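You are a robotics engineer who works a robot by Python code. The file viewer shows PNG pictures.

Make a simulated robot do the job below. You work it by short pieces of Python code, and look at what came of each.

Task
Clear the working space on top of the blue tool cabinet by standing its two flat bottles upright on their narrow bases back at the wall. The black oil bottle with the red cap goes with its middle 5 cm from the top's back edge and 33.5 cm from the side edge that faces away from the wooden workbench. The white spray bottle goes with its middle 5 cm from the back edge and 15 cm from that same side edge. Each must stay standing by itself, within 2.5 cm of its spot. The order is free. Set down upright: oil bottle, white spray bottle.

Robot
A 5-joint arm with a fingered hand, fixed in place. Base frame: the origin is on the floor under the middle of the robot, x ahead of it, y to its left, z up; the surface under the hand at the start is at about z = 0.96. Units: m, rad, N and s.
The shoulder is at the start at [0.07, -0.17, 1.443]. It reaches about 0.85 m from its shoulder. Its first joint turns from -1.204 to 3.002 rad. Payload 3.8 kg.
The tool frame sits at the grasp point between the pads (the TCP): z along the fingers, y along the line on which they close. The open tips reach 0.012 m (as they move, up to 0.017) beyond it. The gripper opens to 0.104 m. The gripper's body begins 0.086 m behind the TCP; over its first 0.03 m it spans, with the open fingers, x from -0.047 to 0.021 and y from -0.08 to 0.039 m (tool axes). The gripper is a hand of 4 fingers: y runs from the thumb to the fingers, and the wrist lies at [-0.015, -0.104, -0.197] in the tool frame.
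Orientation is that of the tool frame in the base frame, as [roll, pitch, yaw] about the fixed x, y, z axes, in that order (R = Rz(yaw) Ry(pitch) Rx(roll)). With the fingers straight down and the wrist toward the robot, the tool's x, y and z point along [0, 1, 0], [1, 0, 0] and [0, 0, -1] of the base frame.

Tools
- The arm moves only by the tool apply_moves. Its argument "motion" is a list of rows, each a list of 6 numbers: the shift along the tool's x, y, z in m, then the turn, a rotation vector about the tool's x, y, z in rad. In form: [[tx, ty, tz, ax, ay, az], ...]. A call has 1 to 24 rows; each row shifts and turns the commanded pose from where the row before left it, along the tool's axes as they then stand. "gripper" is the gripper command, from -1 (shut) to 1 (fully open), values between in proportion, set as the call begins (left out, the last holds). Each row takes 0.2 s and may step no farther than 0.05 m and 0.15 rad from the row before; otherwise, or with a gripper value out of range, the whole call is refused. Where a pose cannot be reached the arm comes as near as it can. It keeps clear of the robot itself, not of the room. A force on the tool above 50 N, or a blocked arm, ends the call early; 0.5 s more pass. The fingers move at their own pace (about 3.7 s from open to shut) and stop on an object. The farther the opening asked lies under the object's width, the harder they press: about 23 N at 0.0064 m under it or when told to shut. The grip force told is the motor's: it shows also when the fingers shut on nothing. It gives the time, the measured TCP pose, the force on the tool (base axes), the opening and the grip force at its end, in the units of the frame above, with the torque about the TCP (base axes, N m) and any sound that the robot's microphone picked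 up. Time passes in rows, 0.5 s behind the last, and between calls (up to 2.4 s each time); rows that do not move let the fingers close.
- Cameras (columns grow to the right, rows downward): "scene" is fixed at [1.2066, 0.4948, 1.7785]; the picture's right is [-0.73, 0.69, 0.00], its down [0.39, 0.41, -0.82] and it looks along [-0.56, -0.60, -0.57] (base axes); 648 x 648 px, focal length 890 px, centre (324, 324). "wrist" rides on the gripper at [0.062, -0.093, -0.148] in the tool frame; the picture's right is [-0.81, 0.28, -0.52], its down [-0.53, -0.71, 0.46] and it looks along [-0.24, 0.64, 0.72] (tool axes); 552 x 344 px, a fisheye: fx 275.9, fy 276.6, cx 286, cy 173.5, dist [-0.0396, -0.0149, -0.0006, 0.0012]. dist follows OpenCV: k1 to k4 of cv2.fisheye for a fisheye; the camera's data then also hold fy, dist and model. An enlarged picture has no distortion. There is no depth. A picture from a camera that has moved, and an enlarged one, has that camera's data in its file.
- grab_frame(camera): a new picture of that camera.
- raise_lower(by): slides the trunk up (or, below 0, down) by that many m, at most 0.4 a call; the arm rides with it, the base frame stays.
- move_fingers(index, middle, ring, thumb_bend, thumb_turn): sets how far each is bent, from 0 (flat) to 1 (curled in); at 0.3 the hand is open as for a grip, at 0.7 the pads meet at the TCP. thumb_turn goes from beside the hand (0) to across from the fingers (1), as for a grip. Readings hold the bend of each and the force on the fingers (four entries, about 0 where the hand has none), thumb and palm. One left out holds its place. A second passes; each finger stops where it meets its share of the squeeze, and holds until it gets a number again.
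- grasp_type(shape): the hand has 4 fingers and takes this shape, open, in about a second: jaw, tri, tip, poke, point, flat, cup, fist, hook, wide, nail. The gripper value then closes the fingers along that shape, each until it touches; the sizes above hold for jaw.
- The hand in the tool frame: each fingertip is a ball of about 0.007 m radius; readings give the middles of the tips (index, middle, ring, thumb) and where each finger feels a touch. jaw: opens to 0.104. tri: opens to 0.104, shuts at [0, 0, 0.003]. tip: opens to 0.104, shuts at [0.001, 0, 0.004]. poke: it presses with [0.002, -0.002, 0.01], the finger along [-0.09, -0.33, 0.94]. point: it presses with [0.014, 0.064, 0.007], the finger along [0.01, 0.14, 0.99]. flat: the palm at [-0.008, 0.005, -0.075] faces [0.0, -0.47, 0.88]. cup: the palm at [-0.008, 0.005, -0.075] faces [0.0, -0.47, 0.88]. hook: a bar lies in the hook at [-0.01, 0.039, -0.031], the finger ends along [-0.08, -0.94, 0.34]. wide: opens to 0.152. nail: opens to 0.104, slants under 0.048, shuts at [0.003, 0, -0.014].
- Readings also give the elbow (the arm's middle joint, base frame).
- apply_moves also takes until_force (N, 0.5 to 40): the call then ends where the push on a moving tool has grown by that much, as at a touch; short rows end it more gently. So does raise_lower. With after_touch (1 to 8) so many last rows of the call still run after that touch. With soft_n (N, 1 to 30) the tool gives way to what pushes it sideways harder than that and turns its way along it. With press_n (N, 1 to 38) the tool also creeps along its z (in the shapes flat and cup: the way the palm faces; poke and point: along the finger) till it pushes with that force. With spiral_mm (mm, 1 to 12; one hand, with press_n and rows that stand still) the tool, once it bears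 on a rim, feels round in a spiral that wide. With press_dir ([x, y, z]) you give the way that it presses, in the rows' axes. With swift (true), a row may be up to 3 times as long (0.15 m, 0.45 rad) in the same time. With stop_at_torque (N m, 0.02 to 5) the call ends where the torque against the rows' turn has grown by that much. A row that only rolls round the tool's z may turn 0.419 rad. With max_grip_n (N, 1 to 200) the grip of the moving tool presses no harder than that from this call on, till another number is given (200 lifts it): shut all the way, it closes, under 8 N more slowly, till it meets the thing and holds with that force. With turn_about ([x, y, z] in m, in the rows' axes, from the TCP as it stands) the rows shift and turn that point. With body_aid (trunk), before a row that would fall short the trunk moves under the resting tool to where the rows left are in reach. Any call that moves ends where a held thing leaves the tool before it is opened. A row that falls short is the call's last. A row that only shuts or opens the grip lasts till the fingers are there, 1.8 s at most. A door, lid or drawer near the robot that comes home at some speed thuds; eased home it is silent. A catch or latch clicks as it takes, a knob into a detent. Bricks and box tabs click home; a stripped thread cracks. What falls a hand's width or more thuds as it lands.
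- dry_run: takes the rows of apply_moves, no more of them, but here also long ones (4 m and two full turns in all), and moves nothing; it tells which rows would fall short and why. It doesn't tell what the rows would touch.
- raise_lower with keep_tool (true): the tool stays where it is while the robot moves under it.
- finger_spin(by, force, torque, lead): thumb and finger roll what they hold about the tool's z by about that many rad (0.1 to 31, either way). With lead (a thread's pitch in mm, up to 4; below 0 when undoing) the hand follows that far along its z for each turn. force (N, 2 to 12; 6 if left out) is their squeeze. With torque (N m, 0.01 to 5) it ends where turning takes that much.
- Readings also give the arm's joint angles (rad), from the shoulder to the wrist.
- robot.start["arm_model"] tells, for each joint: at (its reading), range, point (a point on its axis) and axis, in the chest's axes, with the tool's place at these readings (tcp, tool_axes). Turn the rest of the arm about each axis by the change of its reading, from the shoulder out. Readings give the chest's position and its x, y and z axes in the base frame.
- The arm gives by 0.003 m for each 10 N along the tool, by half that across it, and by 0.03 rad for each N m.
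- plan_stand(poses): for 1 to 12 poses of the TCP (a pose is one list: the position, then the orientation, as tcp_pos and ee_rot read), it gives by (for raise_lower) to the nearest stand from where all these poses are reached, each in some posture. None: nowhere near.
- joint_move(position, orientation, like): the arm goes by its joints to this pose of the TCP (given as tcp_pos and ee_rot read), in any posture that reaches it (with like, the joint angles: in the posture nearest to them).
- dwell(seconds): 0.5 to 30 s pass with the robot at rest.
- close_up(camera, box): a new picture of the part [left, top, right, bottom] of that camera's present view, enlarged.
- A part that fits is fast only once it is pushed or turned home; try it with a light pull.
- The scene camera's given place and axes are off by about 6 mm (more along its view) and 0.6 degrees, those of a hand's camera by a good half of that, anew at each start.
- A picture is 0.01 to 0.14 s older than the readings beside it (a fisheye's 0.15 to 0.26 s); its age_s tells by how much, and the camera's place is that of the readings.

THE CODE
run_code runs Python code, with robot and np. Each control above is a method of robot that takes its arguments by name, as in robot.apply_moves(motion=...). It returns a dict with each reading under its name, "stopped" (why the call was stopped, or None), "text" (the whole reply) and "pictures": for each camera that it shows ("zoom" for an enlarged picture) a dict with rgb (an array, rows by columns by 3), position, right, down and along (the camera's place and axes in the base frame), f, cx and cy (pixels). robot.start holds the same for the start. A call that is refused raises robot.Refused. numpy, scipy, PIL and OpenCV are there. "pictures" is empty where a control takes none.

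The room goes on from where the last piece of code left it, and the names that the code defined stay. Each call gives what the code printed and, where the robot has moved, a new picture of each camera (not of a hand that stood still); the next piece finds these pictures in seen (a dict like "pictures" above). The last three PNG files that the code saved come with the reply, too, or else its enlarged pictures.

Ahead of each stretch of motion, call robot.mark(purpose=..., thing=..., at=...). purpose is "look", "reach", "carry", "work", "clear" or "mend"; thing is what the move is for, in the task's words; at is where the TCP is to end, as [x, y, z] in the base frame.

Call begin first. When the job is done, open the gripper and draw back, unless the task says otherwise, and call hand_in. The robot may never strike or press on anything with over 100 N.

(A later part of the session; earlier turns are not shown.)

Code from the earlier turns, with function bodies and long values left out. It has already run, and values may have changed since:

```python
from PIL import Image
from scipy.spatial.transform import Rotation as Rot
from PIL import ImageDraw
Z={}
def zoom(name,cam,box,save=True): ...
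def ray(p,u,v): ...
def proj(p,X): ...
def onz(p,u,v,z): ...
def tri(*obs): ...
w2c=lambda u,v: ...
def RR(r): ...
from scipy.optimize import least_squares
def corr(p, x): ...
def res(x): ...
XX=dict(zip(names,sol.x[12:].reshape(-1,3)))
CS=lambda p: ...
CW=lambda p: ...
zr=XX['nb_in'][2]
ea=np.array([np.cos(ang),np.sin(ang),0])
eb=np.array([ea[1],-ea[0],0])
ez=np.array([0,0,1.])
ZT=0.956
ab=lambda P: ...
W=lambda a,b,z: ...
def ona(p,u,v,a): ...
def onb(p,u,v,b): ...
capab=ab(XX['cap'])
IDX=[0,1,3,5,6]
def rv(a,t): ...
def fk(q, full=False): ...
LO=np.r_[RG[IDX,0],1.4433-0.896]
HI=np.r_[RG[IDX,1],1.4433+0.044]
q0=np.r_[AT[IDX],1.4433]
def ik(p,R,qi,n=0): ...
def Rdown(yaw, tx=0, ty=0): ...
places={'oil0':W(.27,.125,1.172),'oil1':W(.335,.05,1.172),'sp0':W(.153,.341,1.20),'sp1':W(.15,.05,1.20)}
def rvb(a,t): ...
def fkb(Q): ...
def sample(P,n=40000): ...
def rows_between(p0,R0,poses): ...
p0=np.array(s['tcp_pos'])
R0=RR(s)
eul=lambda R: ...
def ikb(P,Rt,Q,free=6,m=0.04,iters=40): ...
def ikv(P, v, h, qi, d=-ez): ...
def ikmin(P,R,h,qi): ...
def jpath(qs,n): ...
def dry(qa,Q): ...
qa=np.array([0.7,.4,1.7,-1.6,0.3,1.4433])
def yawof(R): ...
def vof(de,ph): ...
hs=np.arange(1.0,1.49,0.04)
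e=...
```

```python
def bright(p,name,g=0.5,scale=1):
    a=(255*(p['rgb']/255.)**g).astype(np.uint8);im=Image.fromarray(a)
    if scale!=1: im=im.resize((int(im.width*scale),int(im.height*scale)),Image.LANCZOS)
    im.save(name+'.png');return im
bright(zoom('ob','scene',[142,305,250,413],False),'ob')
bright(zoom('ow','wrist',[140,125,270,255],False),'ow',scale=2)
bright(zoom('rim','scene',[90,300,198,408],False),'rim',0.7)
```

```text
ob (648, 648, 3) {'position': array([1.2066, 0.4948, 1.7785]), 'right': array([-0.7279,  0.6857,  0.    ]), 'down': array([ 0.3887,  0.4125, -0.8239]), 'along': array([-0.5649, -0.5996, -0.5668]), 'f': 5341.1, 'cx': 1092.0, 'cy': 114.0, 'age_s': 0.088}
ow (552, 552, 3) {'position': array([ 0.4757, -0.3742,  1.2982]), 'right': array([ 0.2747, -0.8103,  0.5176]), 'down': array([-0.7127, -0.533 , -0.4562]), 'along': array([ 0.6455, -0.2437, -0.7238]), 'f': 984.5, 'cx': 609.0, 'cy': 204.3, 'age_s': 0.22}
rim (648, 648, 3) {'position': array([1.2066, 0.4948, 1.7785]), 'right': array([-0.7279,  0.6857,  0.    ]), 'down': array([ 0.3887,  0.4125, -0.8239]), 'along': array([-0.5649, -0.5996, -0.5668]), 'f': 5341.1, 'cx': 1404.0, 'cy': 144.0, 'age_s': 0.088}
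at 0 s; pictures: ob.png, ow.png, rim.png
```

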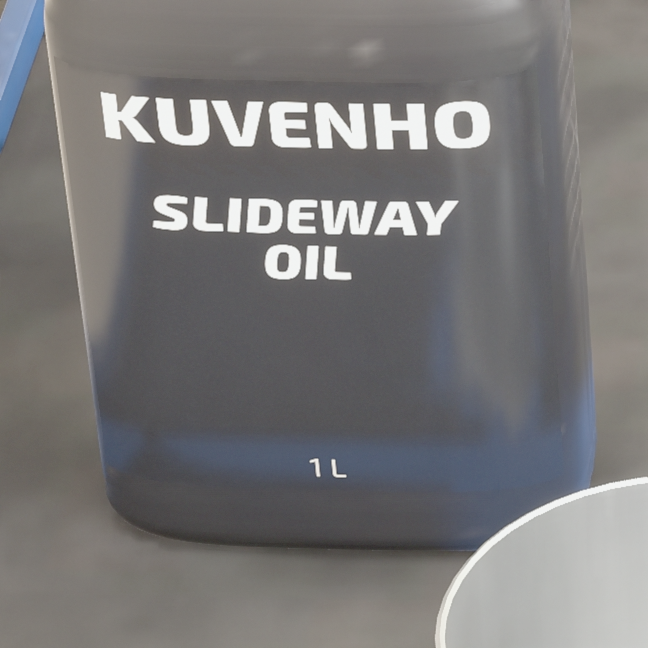

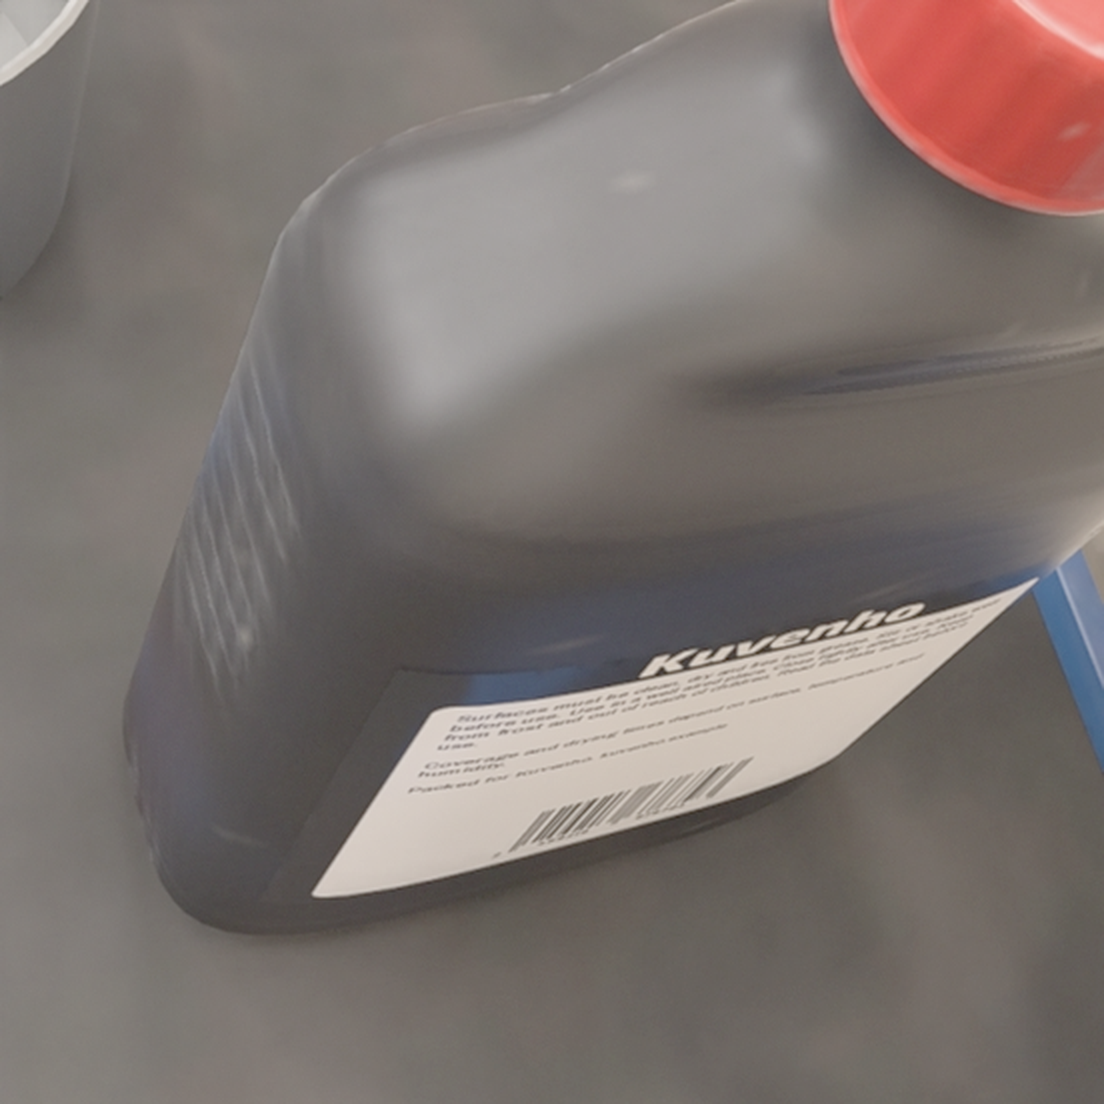

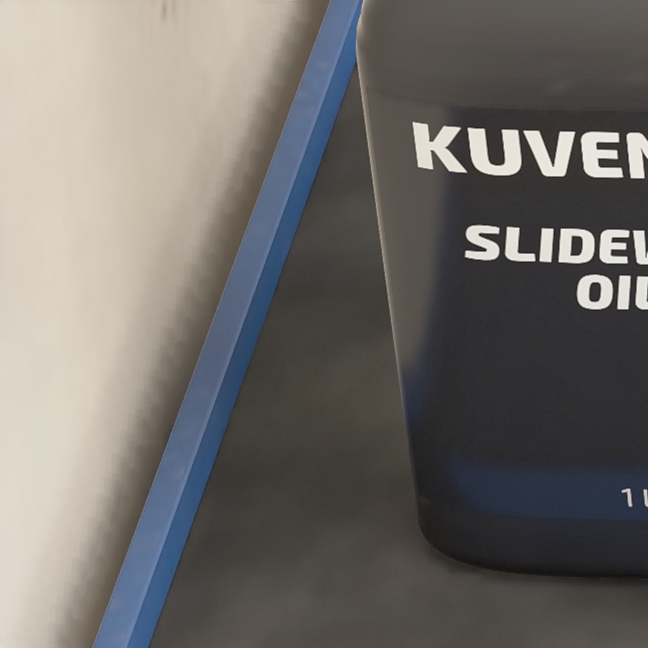

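```python
def supp(p,u,v,cen):
    o,d=ray(p,u,v);o=ab(o)[:2];d=np.array([d@ea,d@eb]);d/=np.linalg.norm(d);n=np.array([-d[1],d[0]]);h=(o-cen)@n
    if h<0:n,h=-n,-h
    return round(np.degrees(np.arctan2(n[1],n[0])),1),round(h,4)
cen=capab[:2]
for uv in[(50,50),(68,200),(88,340),(104,470),(594,400),(580,190),(572,40)]: print('s',uv,supp(CS(Z['ob']),*uv,cen))
for uv in[(135,680),(200,480),(270,260),(850,745),(1000,612)]: print('w',uv,supp(CW(Z['ow']),uv[0]/2,uv[1]/2,cen))
p=CS(Z['rim']);print('rim',ab(onz(p,94,647,zr)),ab(onz(p,130,647,zr)),ab(onz(p,151,647,ZT)),ab(onz(p,331,0,zr)))
p=CW(Z['ow']);print('label',ab(onz(p,432/2,710/2,1.05)),ab(onz(p,1036/2,578/2,1.05)),ab(onz(p,313/2,893/2,.98)),ab(onz(p,835/2,757/2,.98)))
p=CS(Z['ob']);print('text',ab(onz(p,107,139,1.06)),ab(onz(p,470,149,1.06)), ab(ona(p,328,468,.243)))
```

```text
s (50, 50) (np.float64(-105.2), np.float64(0.06))
s (68, 200) (np.float64(-105.2), np.float64(0.0604))
s (88, 340) (np.float64(-105.2), np.float64(0.0601))
s (104, 470) (np.float64(-105.2), np.float64(0.0604))
s (594, 400) (np.float64(81.3), np.float64(0.0592))
s (580, 190) (np.float64(81.3), np.float64(0.0591))
s (572, 40) (np.float64(81.3), np.float64(0.0596))
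w (135, 680) (np.float64(117.1), np.float64(0.0575))
w (200, 480) (np.float64(117.0), np.float64(0.0579))
w (270, 260) (np.float64(116.8), np.float64(0.0583))
w (850, 745) (np.float64(-23.9), np.float64(0.043))
w (1000, 612) (np.float64(-23.9), np.float64(0.0428))
rim [ 0.2038 -0.0006  0.9667] [0.2042 0.0078 0.9667] [0.217  0.0084 0.956 ] [ 0.4851 -0.0012  0.9667]
label [0.2913 0.1631 1.05  ] [0.2913 0.069  1.05  ] [0.2946 0.1659 0.98  ] [0.2951 0.0765 0.98  ]
text [0.2699 0.0738 1.06  ] [0.2688 0.1598 1.06  ] [0.243  0.1241 0.9841]
at 0 s; pictures: none, as the robot has not moved
```

```python
tool=lambda X:R0.T@(X-p0)
X,e=tri((CS(Z['sf']),248,404),(CW(Z['wf']),216,146));print('index PIP hub',tool(X),e)
def onx(p,u,v,x):
    o,d=ray(p,u,v);o=tool(o);d=R0.T@d;return o+d*(x-o[0])/d[0]
print('idx DIP',onx(CW(Z['wf']),144,203,.015))
print('ring DIP',onx(CW(Z['wf']),367,278,-.022))
p=CS(Z['sf'])
for n,uv,x in[('mid PIP',(124,381),-.002),('mid DIP',(127,495),-.003),('idx MCP',(268,212),.012),('mid MCP',(192,178),-.012),('ring MCP',(168,130),-.035),('ring PIP',(72,312),-.041),('ring DIP',(63,430),-.038),('th IP',(572,322),.008),('th MCP',(510,205),0),('th CMC',(465,60),0)]:
    print(n,onx(p,*uv,x))
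for ph in(0,-5,-10,-15,-20):
  for h in(1.44,1.40,1.37,1.34):
    qa,e=ikv(W(.27,.1253,1.176),vof(0,ph),h,q0);qc,e2=ikv(W(.335,.0685,1.176),vof(0,ph),h-.02,q0)
    print(ph,h,qa.round(3),round(e,4),round(yawof(fk(qa)[1]),1),'|',qc.round(2),round(e2,4),round(yawof(fk(qc)[1]),1))
zoom('hand','scene',[135,50,335,270])
```

```text
index PIP hub [ 0.0149  0.0444 -0.035 ] [0.0001, 0.0001]
idx DIP [ 0.015   0.0466 -0.0177]
ring DIP [-0.022   0.0604 -0.0176]
mid PIP [-0.002   0.0657 -0.0421]
mid DIP [-0.003   0.0678 -0.0128]
idx MCP [ 0.012   0.032  -0.0782]
mid MCP [-0.012   0.0357 -0.0792]
ring MCP [-0.035   0.0262 -0.0798]
ring PIP [-0.041   0.0536 -0.0403]
ring DIP [-0.038   0.0617 -0.0133]
th IP [ 0.008  -0.0536 -0.0179]
th MCP [ 0.     -0.0435 -0.0496]
th CMC [ 0.     -0.0336 -0.0903]
0 1.44 [-0.979  2.554  1.443  0.064  2.602  1.44 ] 0.0 -3.4 | [-0.98  2.41  1.23  0.27  2.47  1.42] 0.0 -4.5
0 1.4 [-0.889  2.528  1.43   0.186  2.495  1.4  ] 0.0 2.4 | [-0.9   2.39  1.19  0.41  2.37  1.38] 0.0 2.0
0 1.37 [-0.83   2.517  1.405  0.287  2.427  1.37 ] 0.0 6.7 | [-0.86  2.39  1.15  0.52  2.31  1.35] 0.0 6.3
0 1.34 [-0.779  2.514  1.37   0.391  2.374  1.34 ] 0.0 10.6 | [-0.82  2.4   1.1   0.63  2.27  1.32] 0.0 9.9
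-5 1.44 [-0.977  2.565  1.453  0.051  2.47   1.44 ] 0.0 3.1 | [-0.97  2.42  1.25  0.25  2.33  1.42] 0.0 2.2
-5 1.4 [-0.885  2.538  1.443  0.171  2.363  1.4  ] 0.0 8.9 | [-0.89  2.4   1.21  0.4   2.22  1.38] 0.0 8.8
-5 1.37 [-0.825  2.526  1.421  0.271  2.294  1.37 ] 0.0 13.2 | [-0.85  2.4   1.17  0.51  2.16  1.35] 0.0 13.2
-5 1.34 [-0.772  2.521  1.388  0.374  2.24   1.34 ] 0.0 17.1 | [-0.81  2.4   1.12  0.61  2.12  1.32] 0.0 16.8
-10 1.44 [-0.967  2.566  1.482  0.014  2.335  1.44 ] 0.0024 9.1 | [-0.96  2.42  1.28  0.22  2.2   1.42] 0.0 8.3
-10 1.4 [-0.878  2.545  1.47   0.135  2.236  1.4  ] 0.0 14.7 | [-0.88  2.4   1.24  0.36  2.09  1.38] 0.0 15.1
-10 1.37 [-0.815  2.53   1.45   0.234  2.165  1.37 ] 0.0 19.0 | [-0.83  2.39  1.2   0.47  2.02  1.35] 0.0 19.7
-10 1.34 [-0.76   2.523  1.419  0.338  2.109  1.34 ] 0.0 23.0 | [-0.79  2.4   1.15  0.58  1.98  1.32] 0.0 23.4
-15 1.44 [-0.956  2.566  1.52  -0.04   2.211  1.44 ] 0.0041 14.4 | [-0.95  2.42  1.32  0.16  2.07  1.42] 0.0 13.7
-15 1.4 [-0.868  2.547  1.508  0.079  2.118  1.4  ] 0.0 19.7 | [-0.86  2.39  1.29  0.31  1.95  1.38] 0.0 20.6
-15 1.37 [-0.802  2.53   1.491  0.179  2.045  1.37 ] 0.0 24.1 | [-0.81  2.38  1.25  0.42  1.88  1.35] 0.0 25.4
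-15 1.34 [-0.744  2.52   1.462  0.284  1.984  1.34 ] 0.0 28.1 | [-0.77  2.39  1.2   0.54  1.83  1.32] 0.0 29.4
-20 1.44 [-0.948  2.566  1.563 -0.11   2.101  1.44 ] 0.0055 18.7 | [-0.93  2.41  1.37  0.09  1.96  1.42] 0.0 18.0
-20 1.4 [-0.858  2.548  1.553  0.006  2.012  1.4  ] 0.0 23.9 | [-0.84  2.38  1.34  0.24  1.83  1.38] 0.0 25.1
-20 1.37 [-0.788  2.526  1.54   0.106  1.935  1.37 ] 0.0 28.2 | [-0.78  2.37  1.31  0.36  1.75  1.35] 0.0 30.2
-20 1.34 [-0.726  2.512  1.514  0.214  1.87   1.34 ] 0.0 32.4 | [-0.74  2.37  1.26  0.48  1.7   1.32] 0.0 34.5
hand (648, 648, 3) {'position': array([1.2066, 0.4948, 1.7785]), 'right': array([-0.7279,  0.6857,  0.    ]), 'down': array([ 0.3887,  0.4125, -0.8239]), 'along': array([-0.5649, -0.5996, -0.5668]), 'f': 2622.0, 'cx': 586.1, 'cy': 807.1, 'age_s': 0.088}
at 0 s; pictures: hand.png
```

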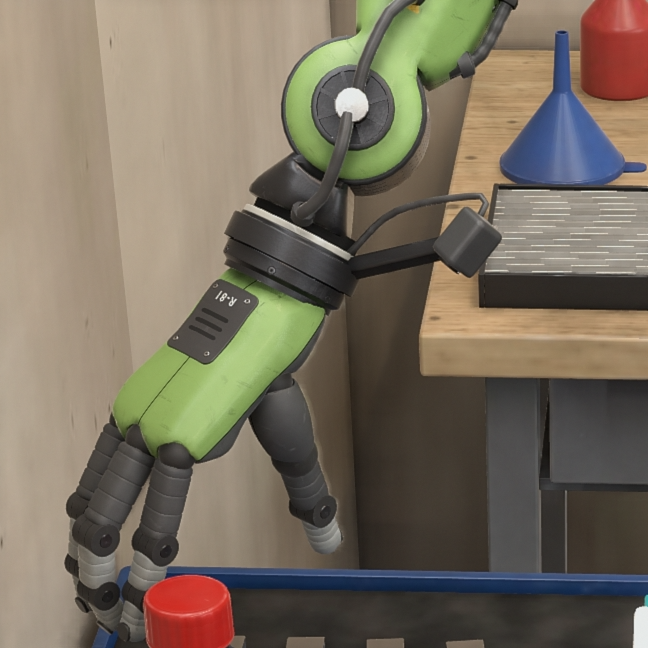

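```python
HAND=np.array([[.012,.032,-.078,.013],[.007,.045,-.035,.011],[.007,.049,-.015,.009],[.005,.058,.003,.008],
[-.012,.036,-.079,.014],[-.011,.064,-.042,.011],[-.011,.066,-.013,.009],[-.011,.059,.004,.008],
[-.035,.026,-.08,.013],[-.033,.053,-.04,.011],[-.03,.061,-.015,.009],[-.028,.06,0,.008],
[0,-.058,.002,.009],[0,-.054,-.018,.011],[0,-.044,-.05,.013],[0,-.034,-.09,.018],
[-.015,-.071,-.153,.045],[-.015,-.104,-.197,.055],[.062,-.093,-.148,.025]])
def handpts(q):
    p,R=fk(q);return p+HAND[:,:3]@R.T
def bez(P,n,ease=True):
    from math import comb
    P=np.array(P);t=np.linspace(0,1,n+1)[1:]
    if ease: t=0.4*t+0.6*(3*t*t-2*t**3)
    m=len(P)-1
    return sum(comb(m,i)*(t**i*(1-t)**(m-i))[:,None]*P[i] for i in range(m+1)),t
qc=q0.copy()
def show(r):
    print({k:v for k,v in r.items() if k not in('text','pictures','chest axes')})
def qof(r): return np.r_[np.array(r['joint angles'])[IDX],r['chest position'][2]]
def go(Q,**kw):
    global qc,last
    rows=rows_between(*fk(qc),[fk(q) for q in Q])
    t=robot.dry_run(motion=rows)['text']
    assert t.startswith('every'),t
    last=robot.apply_moves(motion=rows,**kw);qc=np.array(Q[-1]).copy();show(last)
    print('q err',qof(last)-qc,'pos err',np.array(last['tcp_pos'])-fk(qc)[0],'rot err',Rot.from_matrix(RR(last)@fk(qc)[1].T).as_rotvec())
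    return last
DH=0.045
Ph=W(.2698,.1253,1.177+DH)
pa=fk(qc)[0]
PP,tt=bez([pa,pa+[.008,0,.05],Ph+[-.015,-.025,0],Ph],7)
Q=[];q=qc
for P,t in zip(PP,tt):
    q,e=ikv(P,vof(0,-10*t),qc[5],q);Q.append(q);H=ab(handpts(q))
    dr=np.maximum(np.linalg.norm(H[:,:2]-capab[:2],axis=1)-.0205,0);dz=np.maximum(H[:,2]-1.185,0)
    print(q.round(3),round(e,5),'cap clr',(np.hypot(dr,dz)-HAND[:,3]).min().round(3),'wall',(H[:,1]-HAND[:,3]+.008).min().round(3))
rows=np.array(rows_between(*fk(qc),[fk(q) for q in Q]));print(np.linalg.norm(rows[:,3:],axis=1),dry(qc,Q))
robot.mark(purpose='reach',thing='oil bottle',at=[float(x) for x in W(.2698,.1253,1.177)])
show(robot.grasp_type(shape='tri'))
r=go(Q,gripper=0.35)
```

```text
[-0.897  2.312  1.509  0.103  2.246  1.443] 0.0 cap clr 0.01 wall 0.065
[-0.869  2.327  1.488  0.166  2.181  1.443] 0.0 cap clr 0.005 wall 0.066
[-0.853  2.365  1.472  0.2    2.157  1.443] 0.0 cap clr 0.006 wall 0.066
[-0.85   2.419  1.464  0.201  2.169  1.443] 0.0 cap clr 0.018 wall 0.066
[-0.857  2.474  1.462  0.183  2.196  1.443] 0.0 cap clr 0.029 wall 0.066
[-0.866  2.518  1.464  0.16   2.219  1.443] 0.0 cap clr 0.037 wall 0.069
[-0.872  2.544  1.468  0.143  2.23   1.443] 0.0 cap clr 0.042 wall 0.071
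[0.0732 0.0864 0.0646 0.042  0.0325 0.0261 0.0168] every row is in reach
{'stopped': None, 'time': 0.9, 'tcp_pos': [0.5676, -0.4355, 1.1523], 'ee_rot': [3.141, -0.001, 1.569], 'wrist_force': [-1.0, -0.5, -0.1], 'moment': [0.01, 0.0, 0.02], 'gripper_width': 0.1022, 'gripper_force': 0.1, 'shape': 'tri', 'bend': [0.31, 0.3, 0.92, 0.3, 0.97], 'finger forces': [0.0, 0.0, 0.0, 0.0, 0.1, 0.1], 'fingertips': [[0.0077, 0.0579, 0.0034], [-0.0085, 0.0588, 0.0036], [-0.0245, -0.0073, -0.0501], [-0.0002, -0.058, 0.0019]], 'joint angles': [-0.925, 2.314, 0.0, 1.525, 0.0, 0.045, 2.314], 'elbow': [0.27, -0.4229, 1.5561], 'trunk travel left (down, up)': [-0.896, 0.044], 'chest position': [-0.0001, 0.0001, 1.4433]}
{'stopped': None, 'time': 2.8, 'tcp_pos': [0.6263, -0.3851, 1.2211], 'ee_rot': [-3.136, 0.173, 1.835], 'wrist_force': [1.1, -0.2, 0.6], 'moment': [0.01, 0.03, -0.01], 'gripper_width': 0.0701, 'gripper_force': 0.1, 'shape': 'tri', 'bend': [0.43, 0.43, 0.95, 0.44, 0.99], 'finger forces': [0.0, 0.0, 0.0, 0.1, 0.0, 0.1], 'fingertips': [[0.0089, 0.0413, 0.0036], [-0.0091, 0.0422, 0.0043], [-0.0249, -0.0062, -0.0546], [-0.0006, -0.0431, 0.003]], 'joint angles': [-0.874, 2.546, 0.0, 1.463, 0.0, 0.148, 2.232], 'elbow': [0.3059, -0.3578, 1.5992], "joints allow a turn about the tool's z of": [0.0, 0.0], 'trunk travel left (down, up)': [-0.896, 0.044], 'chest position': [0.0, 0.0004, 1.4433]}
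q err [-0.002   0.0023 -0.0053  0.0049  0.0016  0.    ] pos err [ 0.0001 -0.0002 -0.0009] rot err [0.     0.0057 0.0001]
at 3 s; pictures: scene, wrist
```

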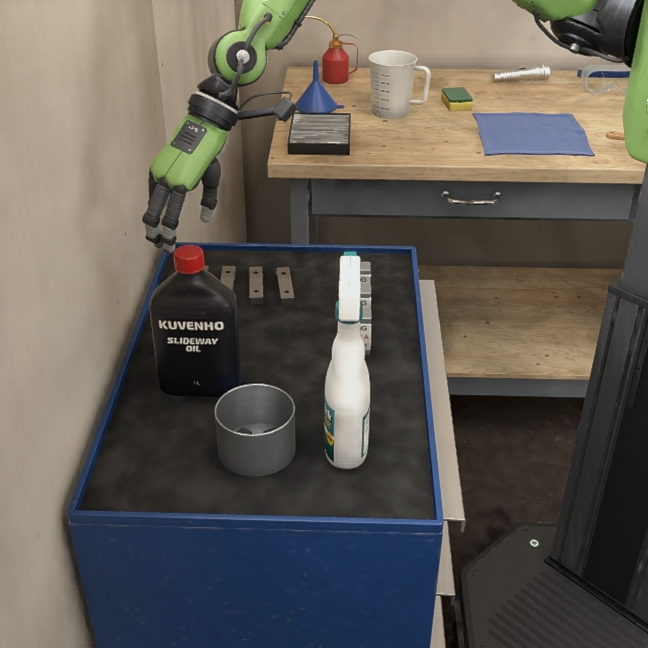

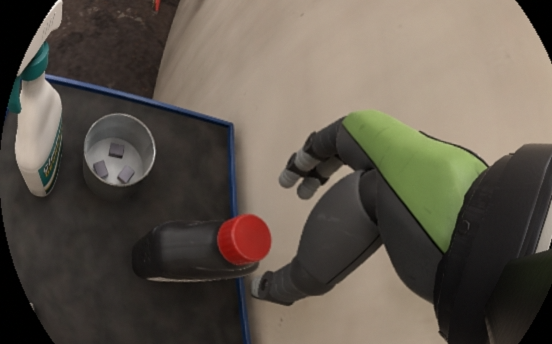

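```python
W1=seen['wrist'];r1=last
def tipsof(r): return np.array(r['tcp_pos'])+np.array(r['fingertips'])@RR(r).T
def circ(c,r,n=60):
    t=np.linspace(0,2*np.pi,n);return c+r*np.stack([np.cos(t),np.sin(t),0*t],1)
def overlay(p,name,lines=(),balls=(),scale=1.5,g=1):
    im=Image.fromarray((255*(p['rgb']/255.)**g).astype(np.uint8));im=im.resize((int(im.width*scale),int(im.height*scale)),Image.LANCZOS);d=ImageDraw.Draw(im)
    for L in lines: d.line([tuple(x) for x in proj(p,L)*scale],fill='yellow')
    for B in balls:
        u,v=proj(p,B)[0]*scale;r=scale*p['f']*.007/((B-p['position'])@p['along']);d.ellipse((u-r,v-r,u+r,v+r),outline='cyan')
    im.save(name+'.png')
capc=XX['cap']
L=[circ(capc,.0195),circ(capc-.022*ez,.0205)]
overlay(CW(zoom('c1w','wrist',[200,150,350,310],False)),'c1w',L,tipsof(last))
overlay(CS(zoom('c1s','scene',[130,180,238,288],False)),'c1s',L,tipsof(last))
zoom('sp1w','wrist',[0,0,80,120])
```

```text
c1w (552, 552, 3) {'position': array([ 0.5161, -0.3264,  1.3562]), 'right': array([ 0.4529, -0.6123,  0.648 ]), 'down': array([-0.5331, -0.7686, -0.3535]), 'along': array([ 0.7145, -0.1853, -0.6746]), 'f': 838.4, 'cx': 316.6, 'cy': 74.2, 'age_s': 0.203}
c1s (648, 648, 3) {'position': array([1.2066, 0.4948, 1.7785]), 'right': array([-0.7279,  0.6857,  0.    ]), 'down': array([ 0.3887,  0.4125, -0.8239]), 'along': array([-0.5649, -0.5996, -0.5668]), 'f': 5341.1, 'cx': 1164.0, 'cy': 864.0, 'age_s': 0.104}
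sp1w (552, 552, 3) {'position': array([ 0.5161, -0.3264,  1.3562]), 'right': array([ 0.4529, -0.6123,  0.648 ]), 'down': array([-0.5331, -0.7686, -0.3535]), 'along': array([ 0.7145, -0.1853, -0.6746]), 'f': 292.3, 'cx': 626.7, 'cy': 626.7, 'age_s': 0.203}
at 3 s; pictures: c1w.png, c1s.png, sp1w.png
```

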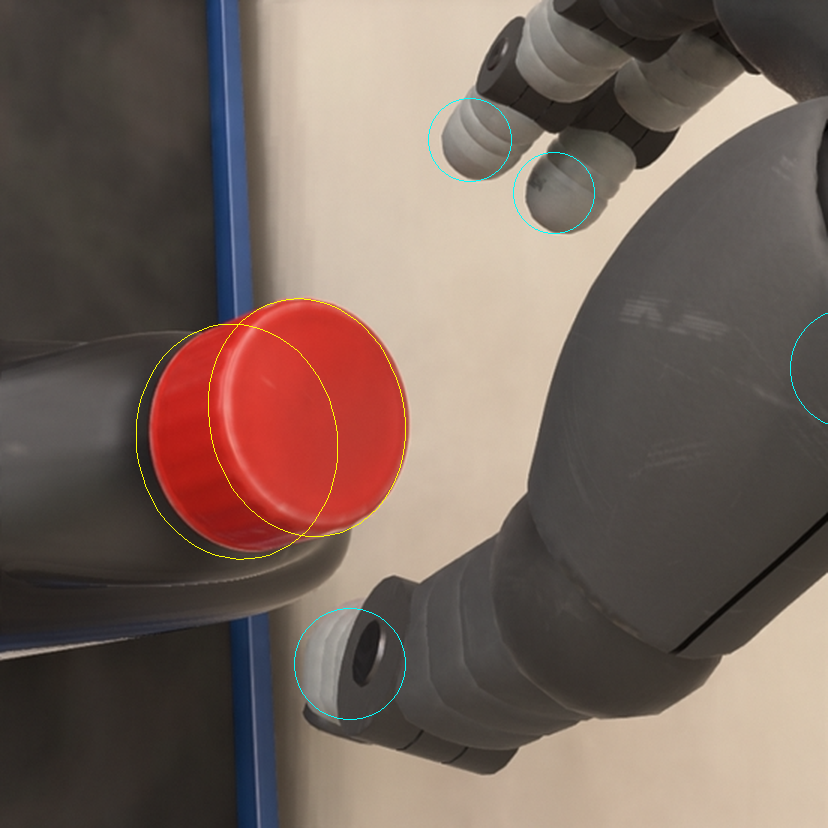

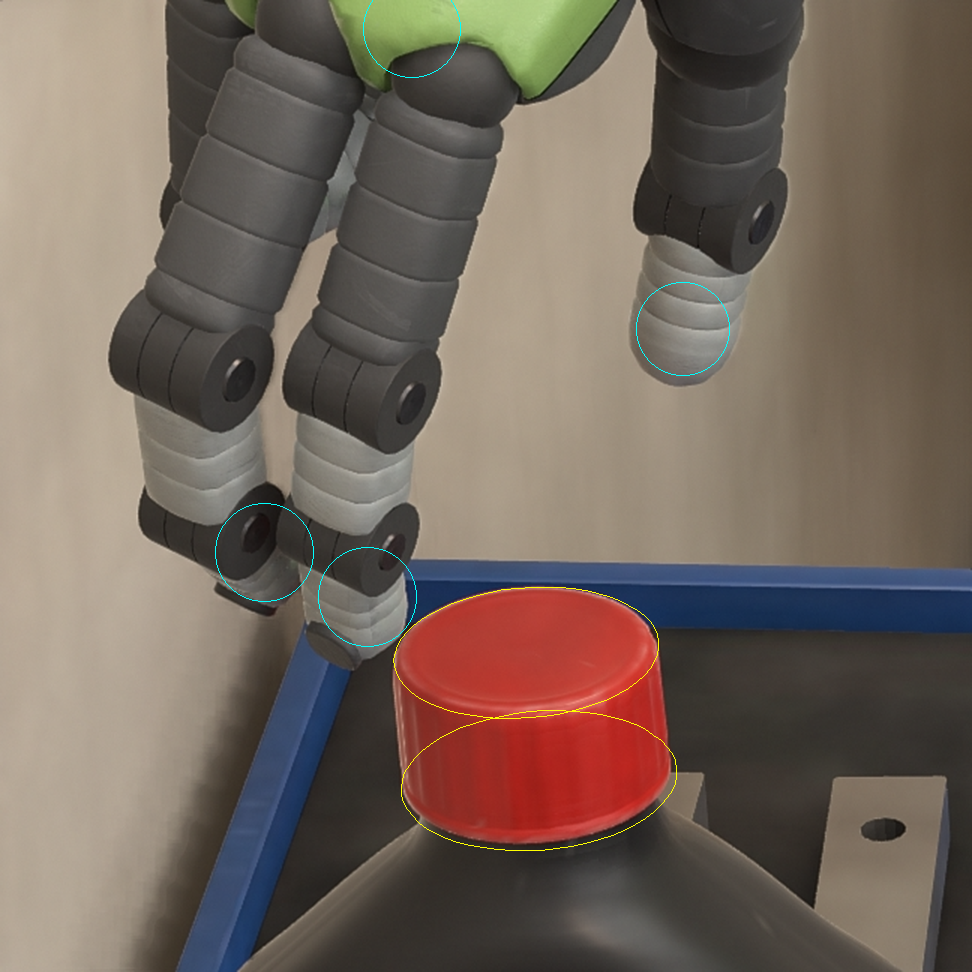

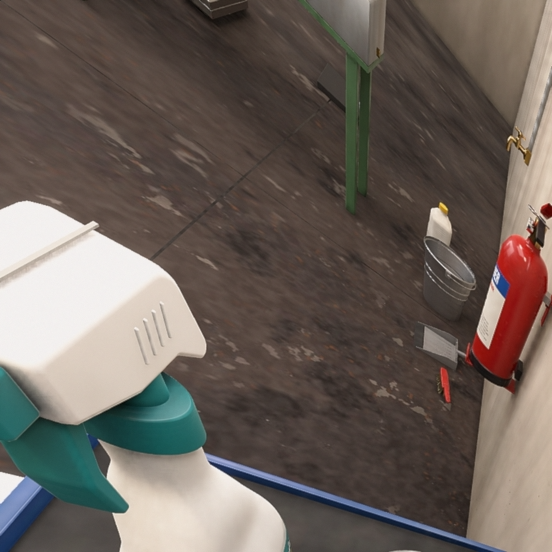

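```python
def trunk(by,**kw):
    global qc,last
    last=robot.raise_lower(by=by,**kw);show(last);qc[5]=last['chest position'][2];return last
trunk(-0.0445)
last=robot.apply_moves(motion=[[0]*6]*2,gripper=-1);show(last)
overlay(CW(zoom('c2w','wrist',[200,130,350,290],False)),'c2w',L,tipsof(last))
overlay(CS(zoom('c2s','scene',[130,200,238,308],False)),'c2s',L,tipsof(last))
```

```text
{'stopped': None, 'time': 3.9, 'tcp_pos': [0.6264, -0.3865, 1.1783], 'ee_rot': [-3.138, 0.173, 1.835], 'wrist_force': [0.9, 0.2, -0.9], 'moment': [0.01, -0.01, 0.0], 'gripper_width': 0.0701, 'gripper_force': 0.1, 'shape': 'tri', 'bend': [0.43, 0.43, 0.95, 0.44, 0.99], 'finger forces': [0.1, 0.0, 0.0, 0.0, 0.0, 0.0], 'fingertips': [[0.0089, 0.0413, 0.0036], [-0.0091, 0.0422, 0.0043], [-0.0249, -0.0062, -0.0546], [-0.0006, -0.0431, 0.003]], 'joint angles': [-0.873, 2.545, 0.0, 1.463, 0.0, 0.15, 2.232], 'elbow': [0.3032, -0.3572, 1.5561], 'trunk travel left (down, up)': [-0.851, 0.089], 'chest position': [-0.0003, 0.0014, 1.3979]}
{'stopped': None, 'time': 6.4, 'tcp_pos': [0.6268, -0.3853, 1.1763], 'ee_rot': [-3.136, 0.171, 1.835], 'wrist_force': [1.8, -0.7, 0.1], 'mean force': [0.64, -0.14, 0.02], 'moment': [-0.01, -0.06, 0.04], 'gripper_width': 0.0294, 'gripper_force': 22.8, 'shape': 'tri', 'bend': [0.58, 0.59, 1.0, 0.57, 1.0], 'finger forces': [10.9, 11.2, 0.0, 0.0, 21.4, 0.0], 'fingertips': [[0.0087, 0.0228, 0.0041], [-0.0091, 0.0211, 0.004], [-0.0241, -0.0076, -0.0632], [0.0, -0.0242, 0.0024]], 'touch': [[0.007, 0.0189, 0.0036], [-0.0076, 0.0175, 0.0034], None, [0.0002, -0.019, 0.0015]], 'joint angles': [-0.873, 2.545, 0.0, 1.468, 0.0, 0.148, 2.231], 'elbow': [0.3022, -0.3618, 1.5566], "joints allow a turn about the tool's z of": [0.0, 0.0], 'trunk travel left (down, up)': [-0.851, 0.089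], 'chest position': [0.0003, -0.0009, 1.3988]}
c2w (552, 552, 3) {'position': array([ 0.5134, -0.3271,  1.3108]), 'right': array([ 0.4513, -0.6129,  0.6487]), 'down': array([-0.532 , -0.7684, -0.3558]), 'along': array([ 0.7164, -0.1845, -0.6728]), 'f': 867.5, 'cx': 316.9, 'cy': 142.9, 'age_s': 0.205}
c2s (648, 648, 3) {'position': array([1.2066, 0.4948, 1.7785]), 'right': array([-0.7279,  0.6857,  0.    ]), 'down': array([ 0.3887,  0.4125, -0.8239]), 'along': array([-0.5649, -0.5996, -0.5668]), 'f': 5341.1, 'cx': 1164.0, 'cy': 744.0, 'age_s': 0.107}
at 6 s; pictures: scene, wrist, c2w.png, c2s.png
```

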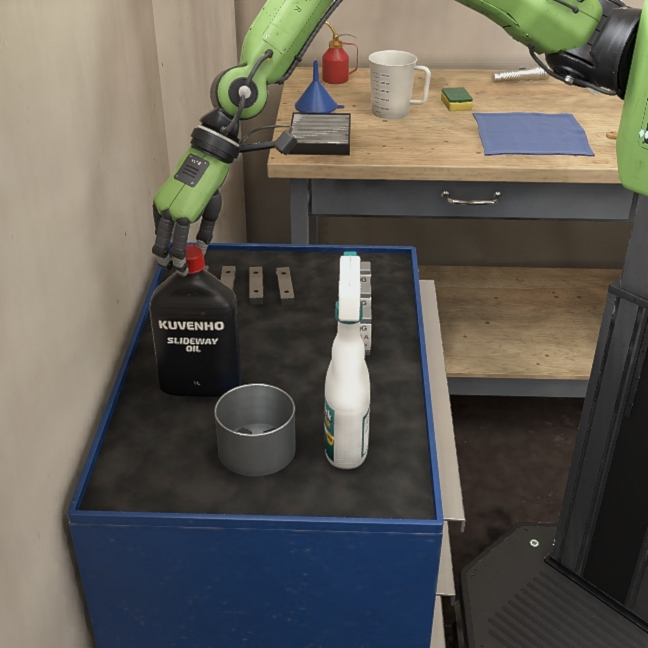

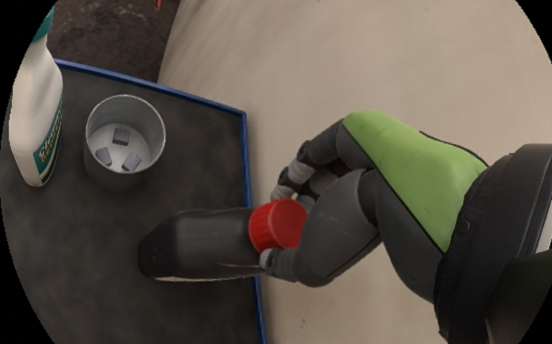

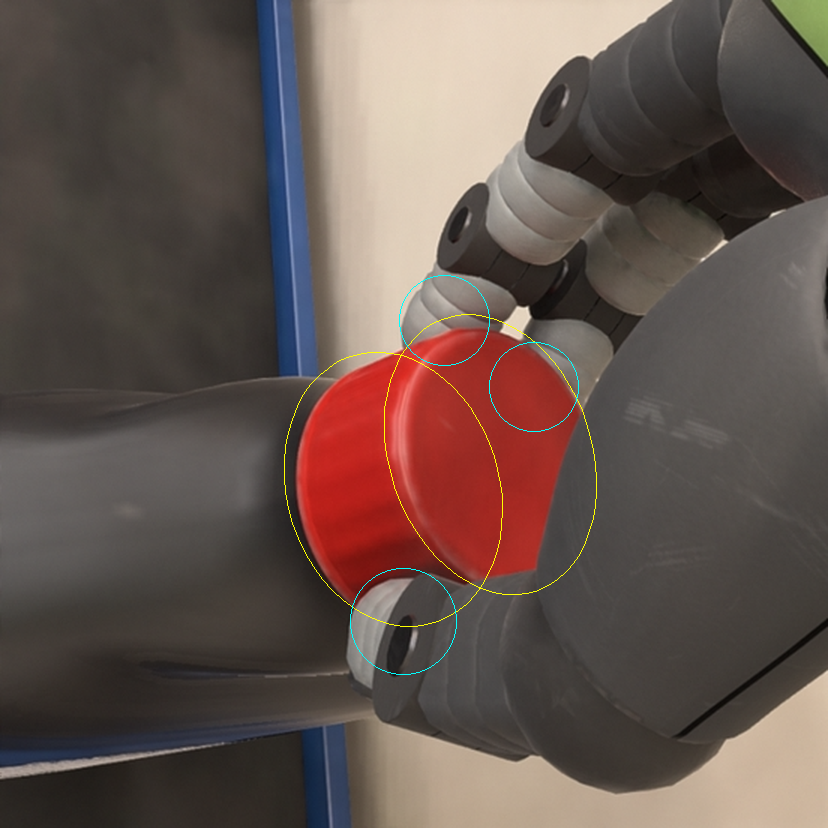

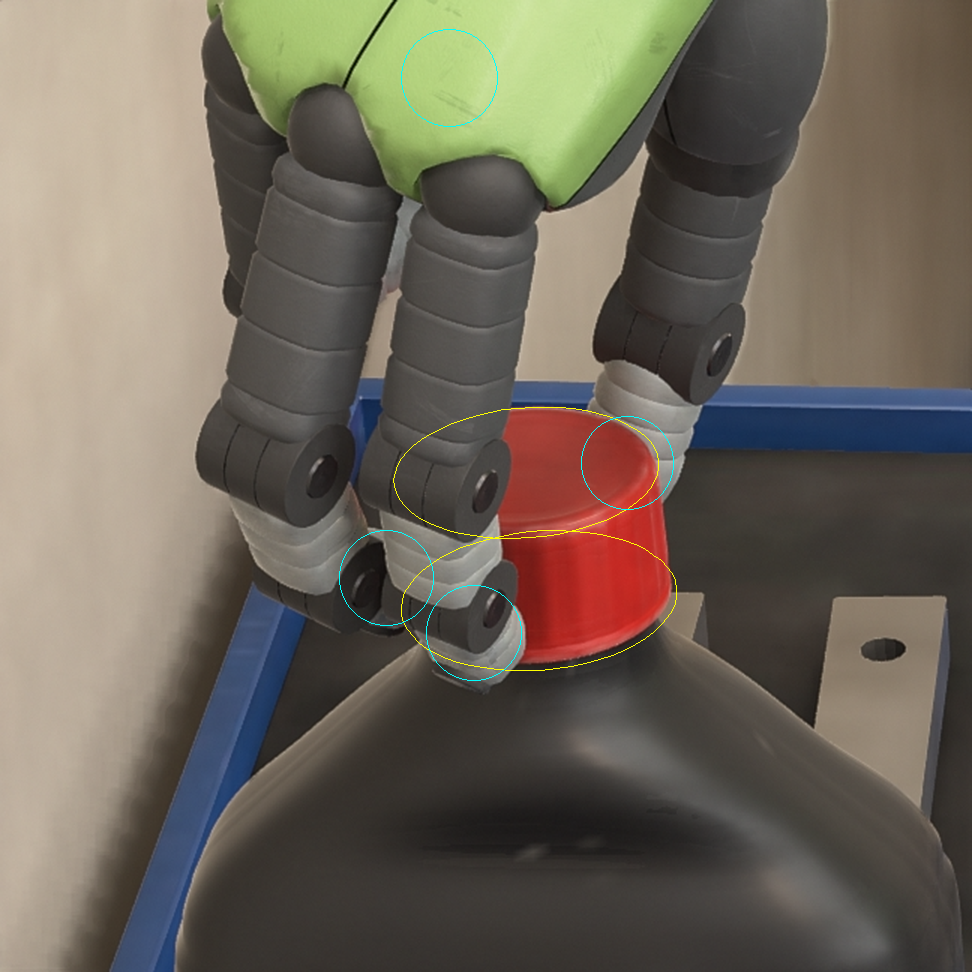

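```python
qc[5]=1.4433-0.0445
def trunk(by,**kw):
    global qc,last
    last=robot.raise_lower(by=by,**kw);show(last)
    if last['stopped'] or kw: qc[5]=last['chest position'][2]
    else: qc[5]+=by
    return last
rg=last;Rg=fk(qc)[1];pa=fk(qc)[0];v=vof(0,-10)
Pe=W(.335,.0695,pa[2]+.024)
PP,tt=bez([pa,pa+.03*ez,pa+.028*ez+.3*(Pe-pa)*[1,1,0],Pe],11)
Q=[];q=qc
for P in PP:
    q,e=ikv(P,v,qc[5],q);Q.append(q);print(ab(P),q.round(3),round(e,5),round(yawof(fk(q)[1])-yawof(Rg),1))
robot.mark(purpose='carry',thing='oil bottle',at=[float(x) for x in W(.335,.068,1.177)])
r=go(Q)
bright(zoom('o2s','scene',[110,200,290,400],False),'o2s',0.7)
bright(zoom('o2w','wrist',[120,150,320,330],False),'o2w',0.7,1.5)
```

```text
[0.2699 0.1252 1.1818] [-0.863  2.541  1.466  0.157  2.219  1.399] 0.0 0.6
[0.2707 0.1245 1.1873] [-0.851  2.536  1.46   0.177  2.204  1.399] 0.0 1.4
[0.2727 0.1228 1.1929] [-0.84   2.528  1.451  0.201  2.185  1.399] 0.0 2.2
[0.2763 0.1198 1.1977] [-0.832  2.517  1.437  0.226  2.165  1.399] 0.0 2.9
[0.2818 0.1151 1.2011] [-0.827  2.501  1.418  0.253  2.143  1.399] 0.0 3.4
[0.2893 0.1086 1.2031] [-0.827  2.483  1.393  0.279  2.121  1.399] 0.0 3.7
[0.2985 0.1008 1.2037] [-0.831  2.462  1.363  0.306  2.101  1.399] 0.0 3.6
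[0.3087 0.092  1.2035] [-0.838  2.441  1.33   0.331  2.084  1.399] 0.0 3.3
[0.3191 0.0831 1.2028] [-0.848  2.421  1.295  0.354  2.072  1.399] 0.0 2.7
[0.3283 0.0752 1.2021] [-0.858  2.406  1.263  0.373  2.066  1.399] 0.0 2.0
[0.335  0.0695 1.2015] [-0.866  2.395  1.24   0.386  2.064  1.399] 0.0 1.3
{'stopped': None, 'time': 9.1, 'tcp_pos': [0.6193, -0.4729, 1.1997], 'ee_rot': [3.136, 0.169, 1.855], 'wrist_force': [0.5, -0.4, -9.3], 'moment': [0.03, -0.02, 0.0], 'gripper_width': 0.0277, 'gripper_force': 23.0, 'shape': 'tri', 'bend': [0.57, 0.6, 1.0, 0.56, 1.0], 'finger forces': [12.4, 12.1, 0.0, 0.0, 20.9, 0.0], 'fingertips': [[0.0094, 0.0231, 0.0043], [-0.0112, 0.0198, 0.0044], [-0.0249, -0.0044, -0.065], [0.0022, -0.0241, 0.0027]], 'touch': [[0.0078, 0.0195, 0.0036], [-0.0066, 0.0173, 0.004], None, [0.001, -0.019, 0.0028]], 'joint angles': [-0.859, 2.389, 0.0, 1.248, 0.0, 0.382, 2.061], 'elbow': [0.2756, -0.4002, 1.5353], "joints allow a turn about the tool's z of": [0.0, 0.0], 'trunk travel left (down, up)': [-0.851, 0.089], 'chest position': [0.0022, -0.0021, 1.3983]}
q err [ 0.0067 -0.0063  0.0082 -0.004  -0.0029 -0.0005] pos err [-0.     -0.0025 -0.0018] rot err [ 0.0069 -0.0037 -0.0015]
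o2s (648, 648, 3) {'position': array([1.2066, 0.4948, 1.7785]), 'right': array([-0.7279,  0.6857,  0.    ]), 'down': array([ 0.3887,  0.4125, -0.8239]), 'along': array([-0.5649, -0.5996, -0.5668]), 'f': 2884.2, 'cx': 725.8, 'cy': 401.8, 'age_s': 0.07}
o2w (552, 552, 3) {'position': array([ 0.5065, -0.4156,  1.334 ]), 'right': array([ 0.4608, -0.6058,  0.6485]), 'down': array([-0.5119, -0.7784, -0.3633]), 'along': array([ 0.725 , -0.1646, -0.6689]), 'f': 561.0, 'cx': 472.3, 'cy': 81.6, 'age_s': 0.212}
at 10 s; pictures: scene, wrist, o2s.png, o2w.png
```

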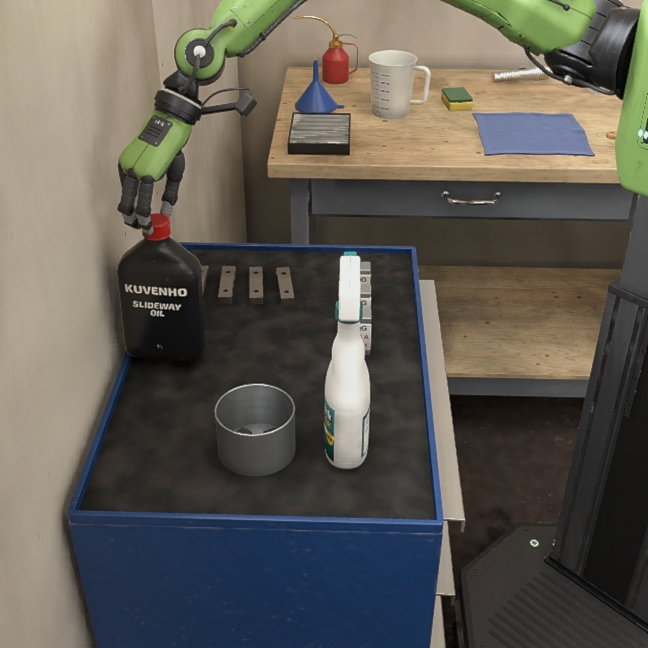

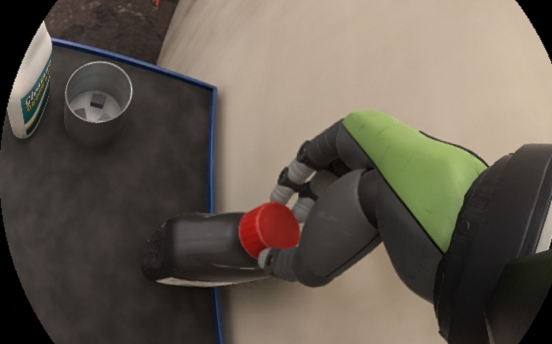

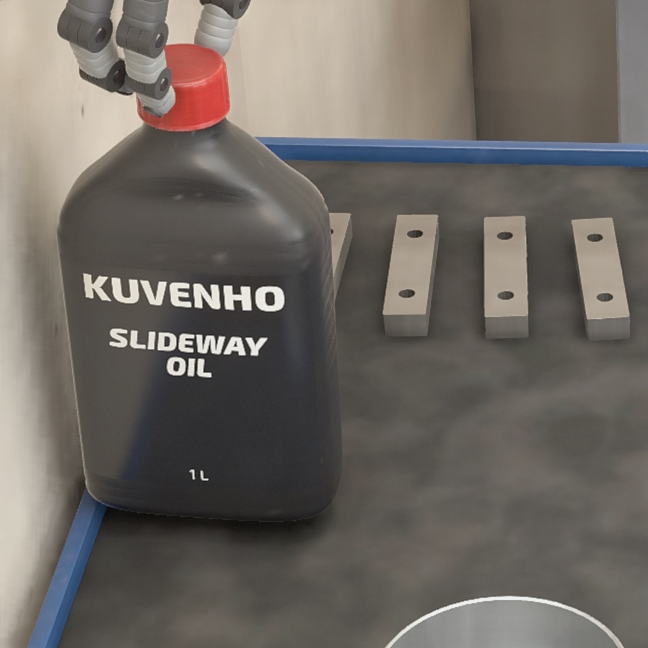

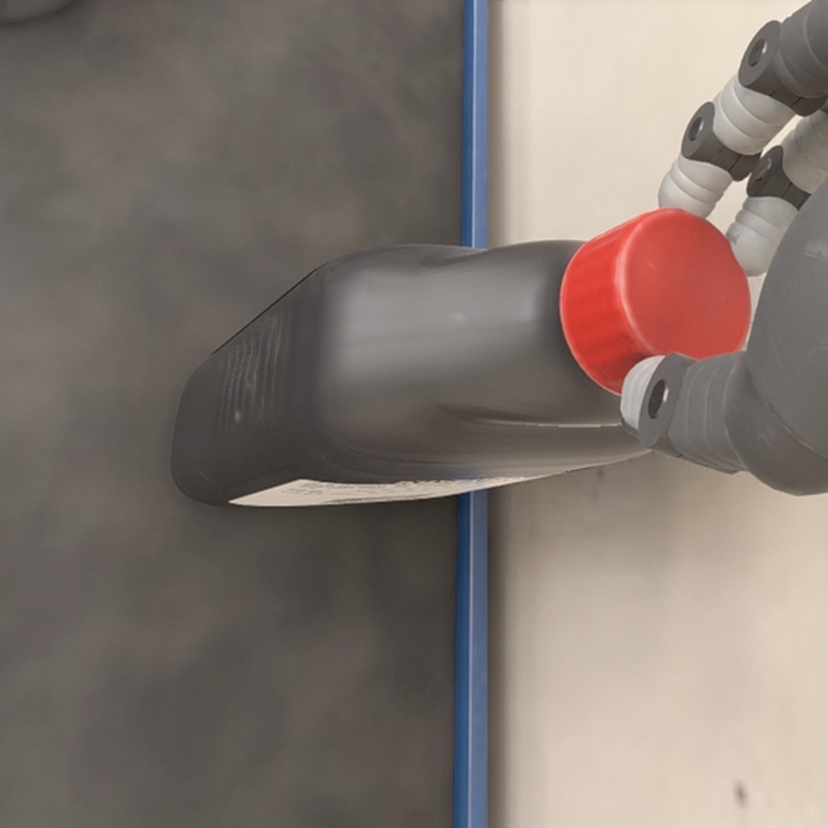

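```python
bright(zoom('ob2','scene',[108,265,216,373],False),'ob2')
overlay(CS(zoom('c3s','scene',[105,170,213,278],False)),'c3s',[],tipsof(last))
overlay(CW(zoom('c3w','wrist',[200,130,350,290],False)),'c3w',[],tipsof(last))
```

```text
ob2 (648, 648, 3) {'position': array([1.2066, 0.4948, 1.7785]), 'right': array([-0.7279,  0.6857,  0.    ]), 'down': array([ 0.3887,  0.4125, -0.8239]), 'along': array([-0.5649, -0.5996, -0.5668]), 'f': 5341.1, 'cx': 1296.0, 'cy': 354.0, 'age_s': 0.053}
c3s (648, 648, 3) {'position': array([1.2066, 0.4948, 1.7785]), 'right': array([-0.7279,  0.6857,  0.    ]), 'down': array([ 0.3887,  0.4125, -0.8239]), 'along': array([-0.5649, -0.5996, -0.5668]), 'f': 5341.1, 'cx': 1314.0, 'cy': 924.0, 'age_s': 0.053}
c3w (552, 552, 3) {'position': array([ 0.5064, -0.4153,  1.3341]), 'right': array([ 0.461 , -0.6057,  0.6485]), 'down': array([-0.5119, -0.7785, -0.3631]), 'along': array([ 0.7249, -0.1646, -0.669 ]), 'f': 867.5, 'cx': 316.9, 'cy': 142.9, 'age_s': 0.218}
at 10 s; pictures: ob2.png, c3s.png, c3w.png
```

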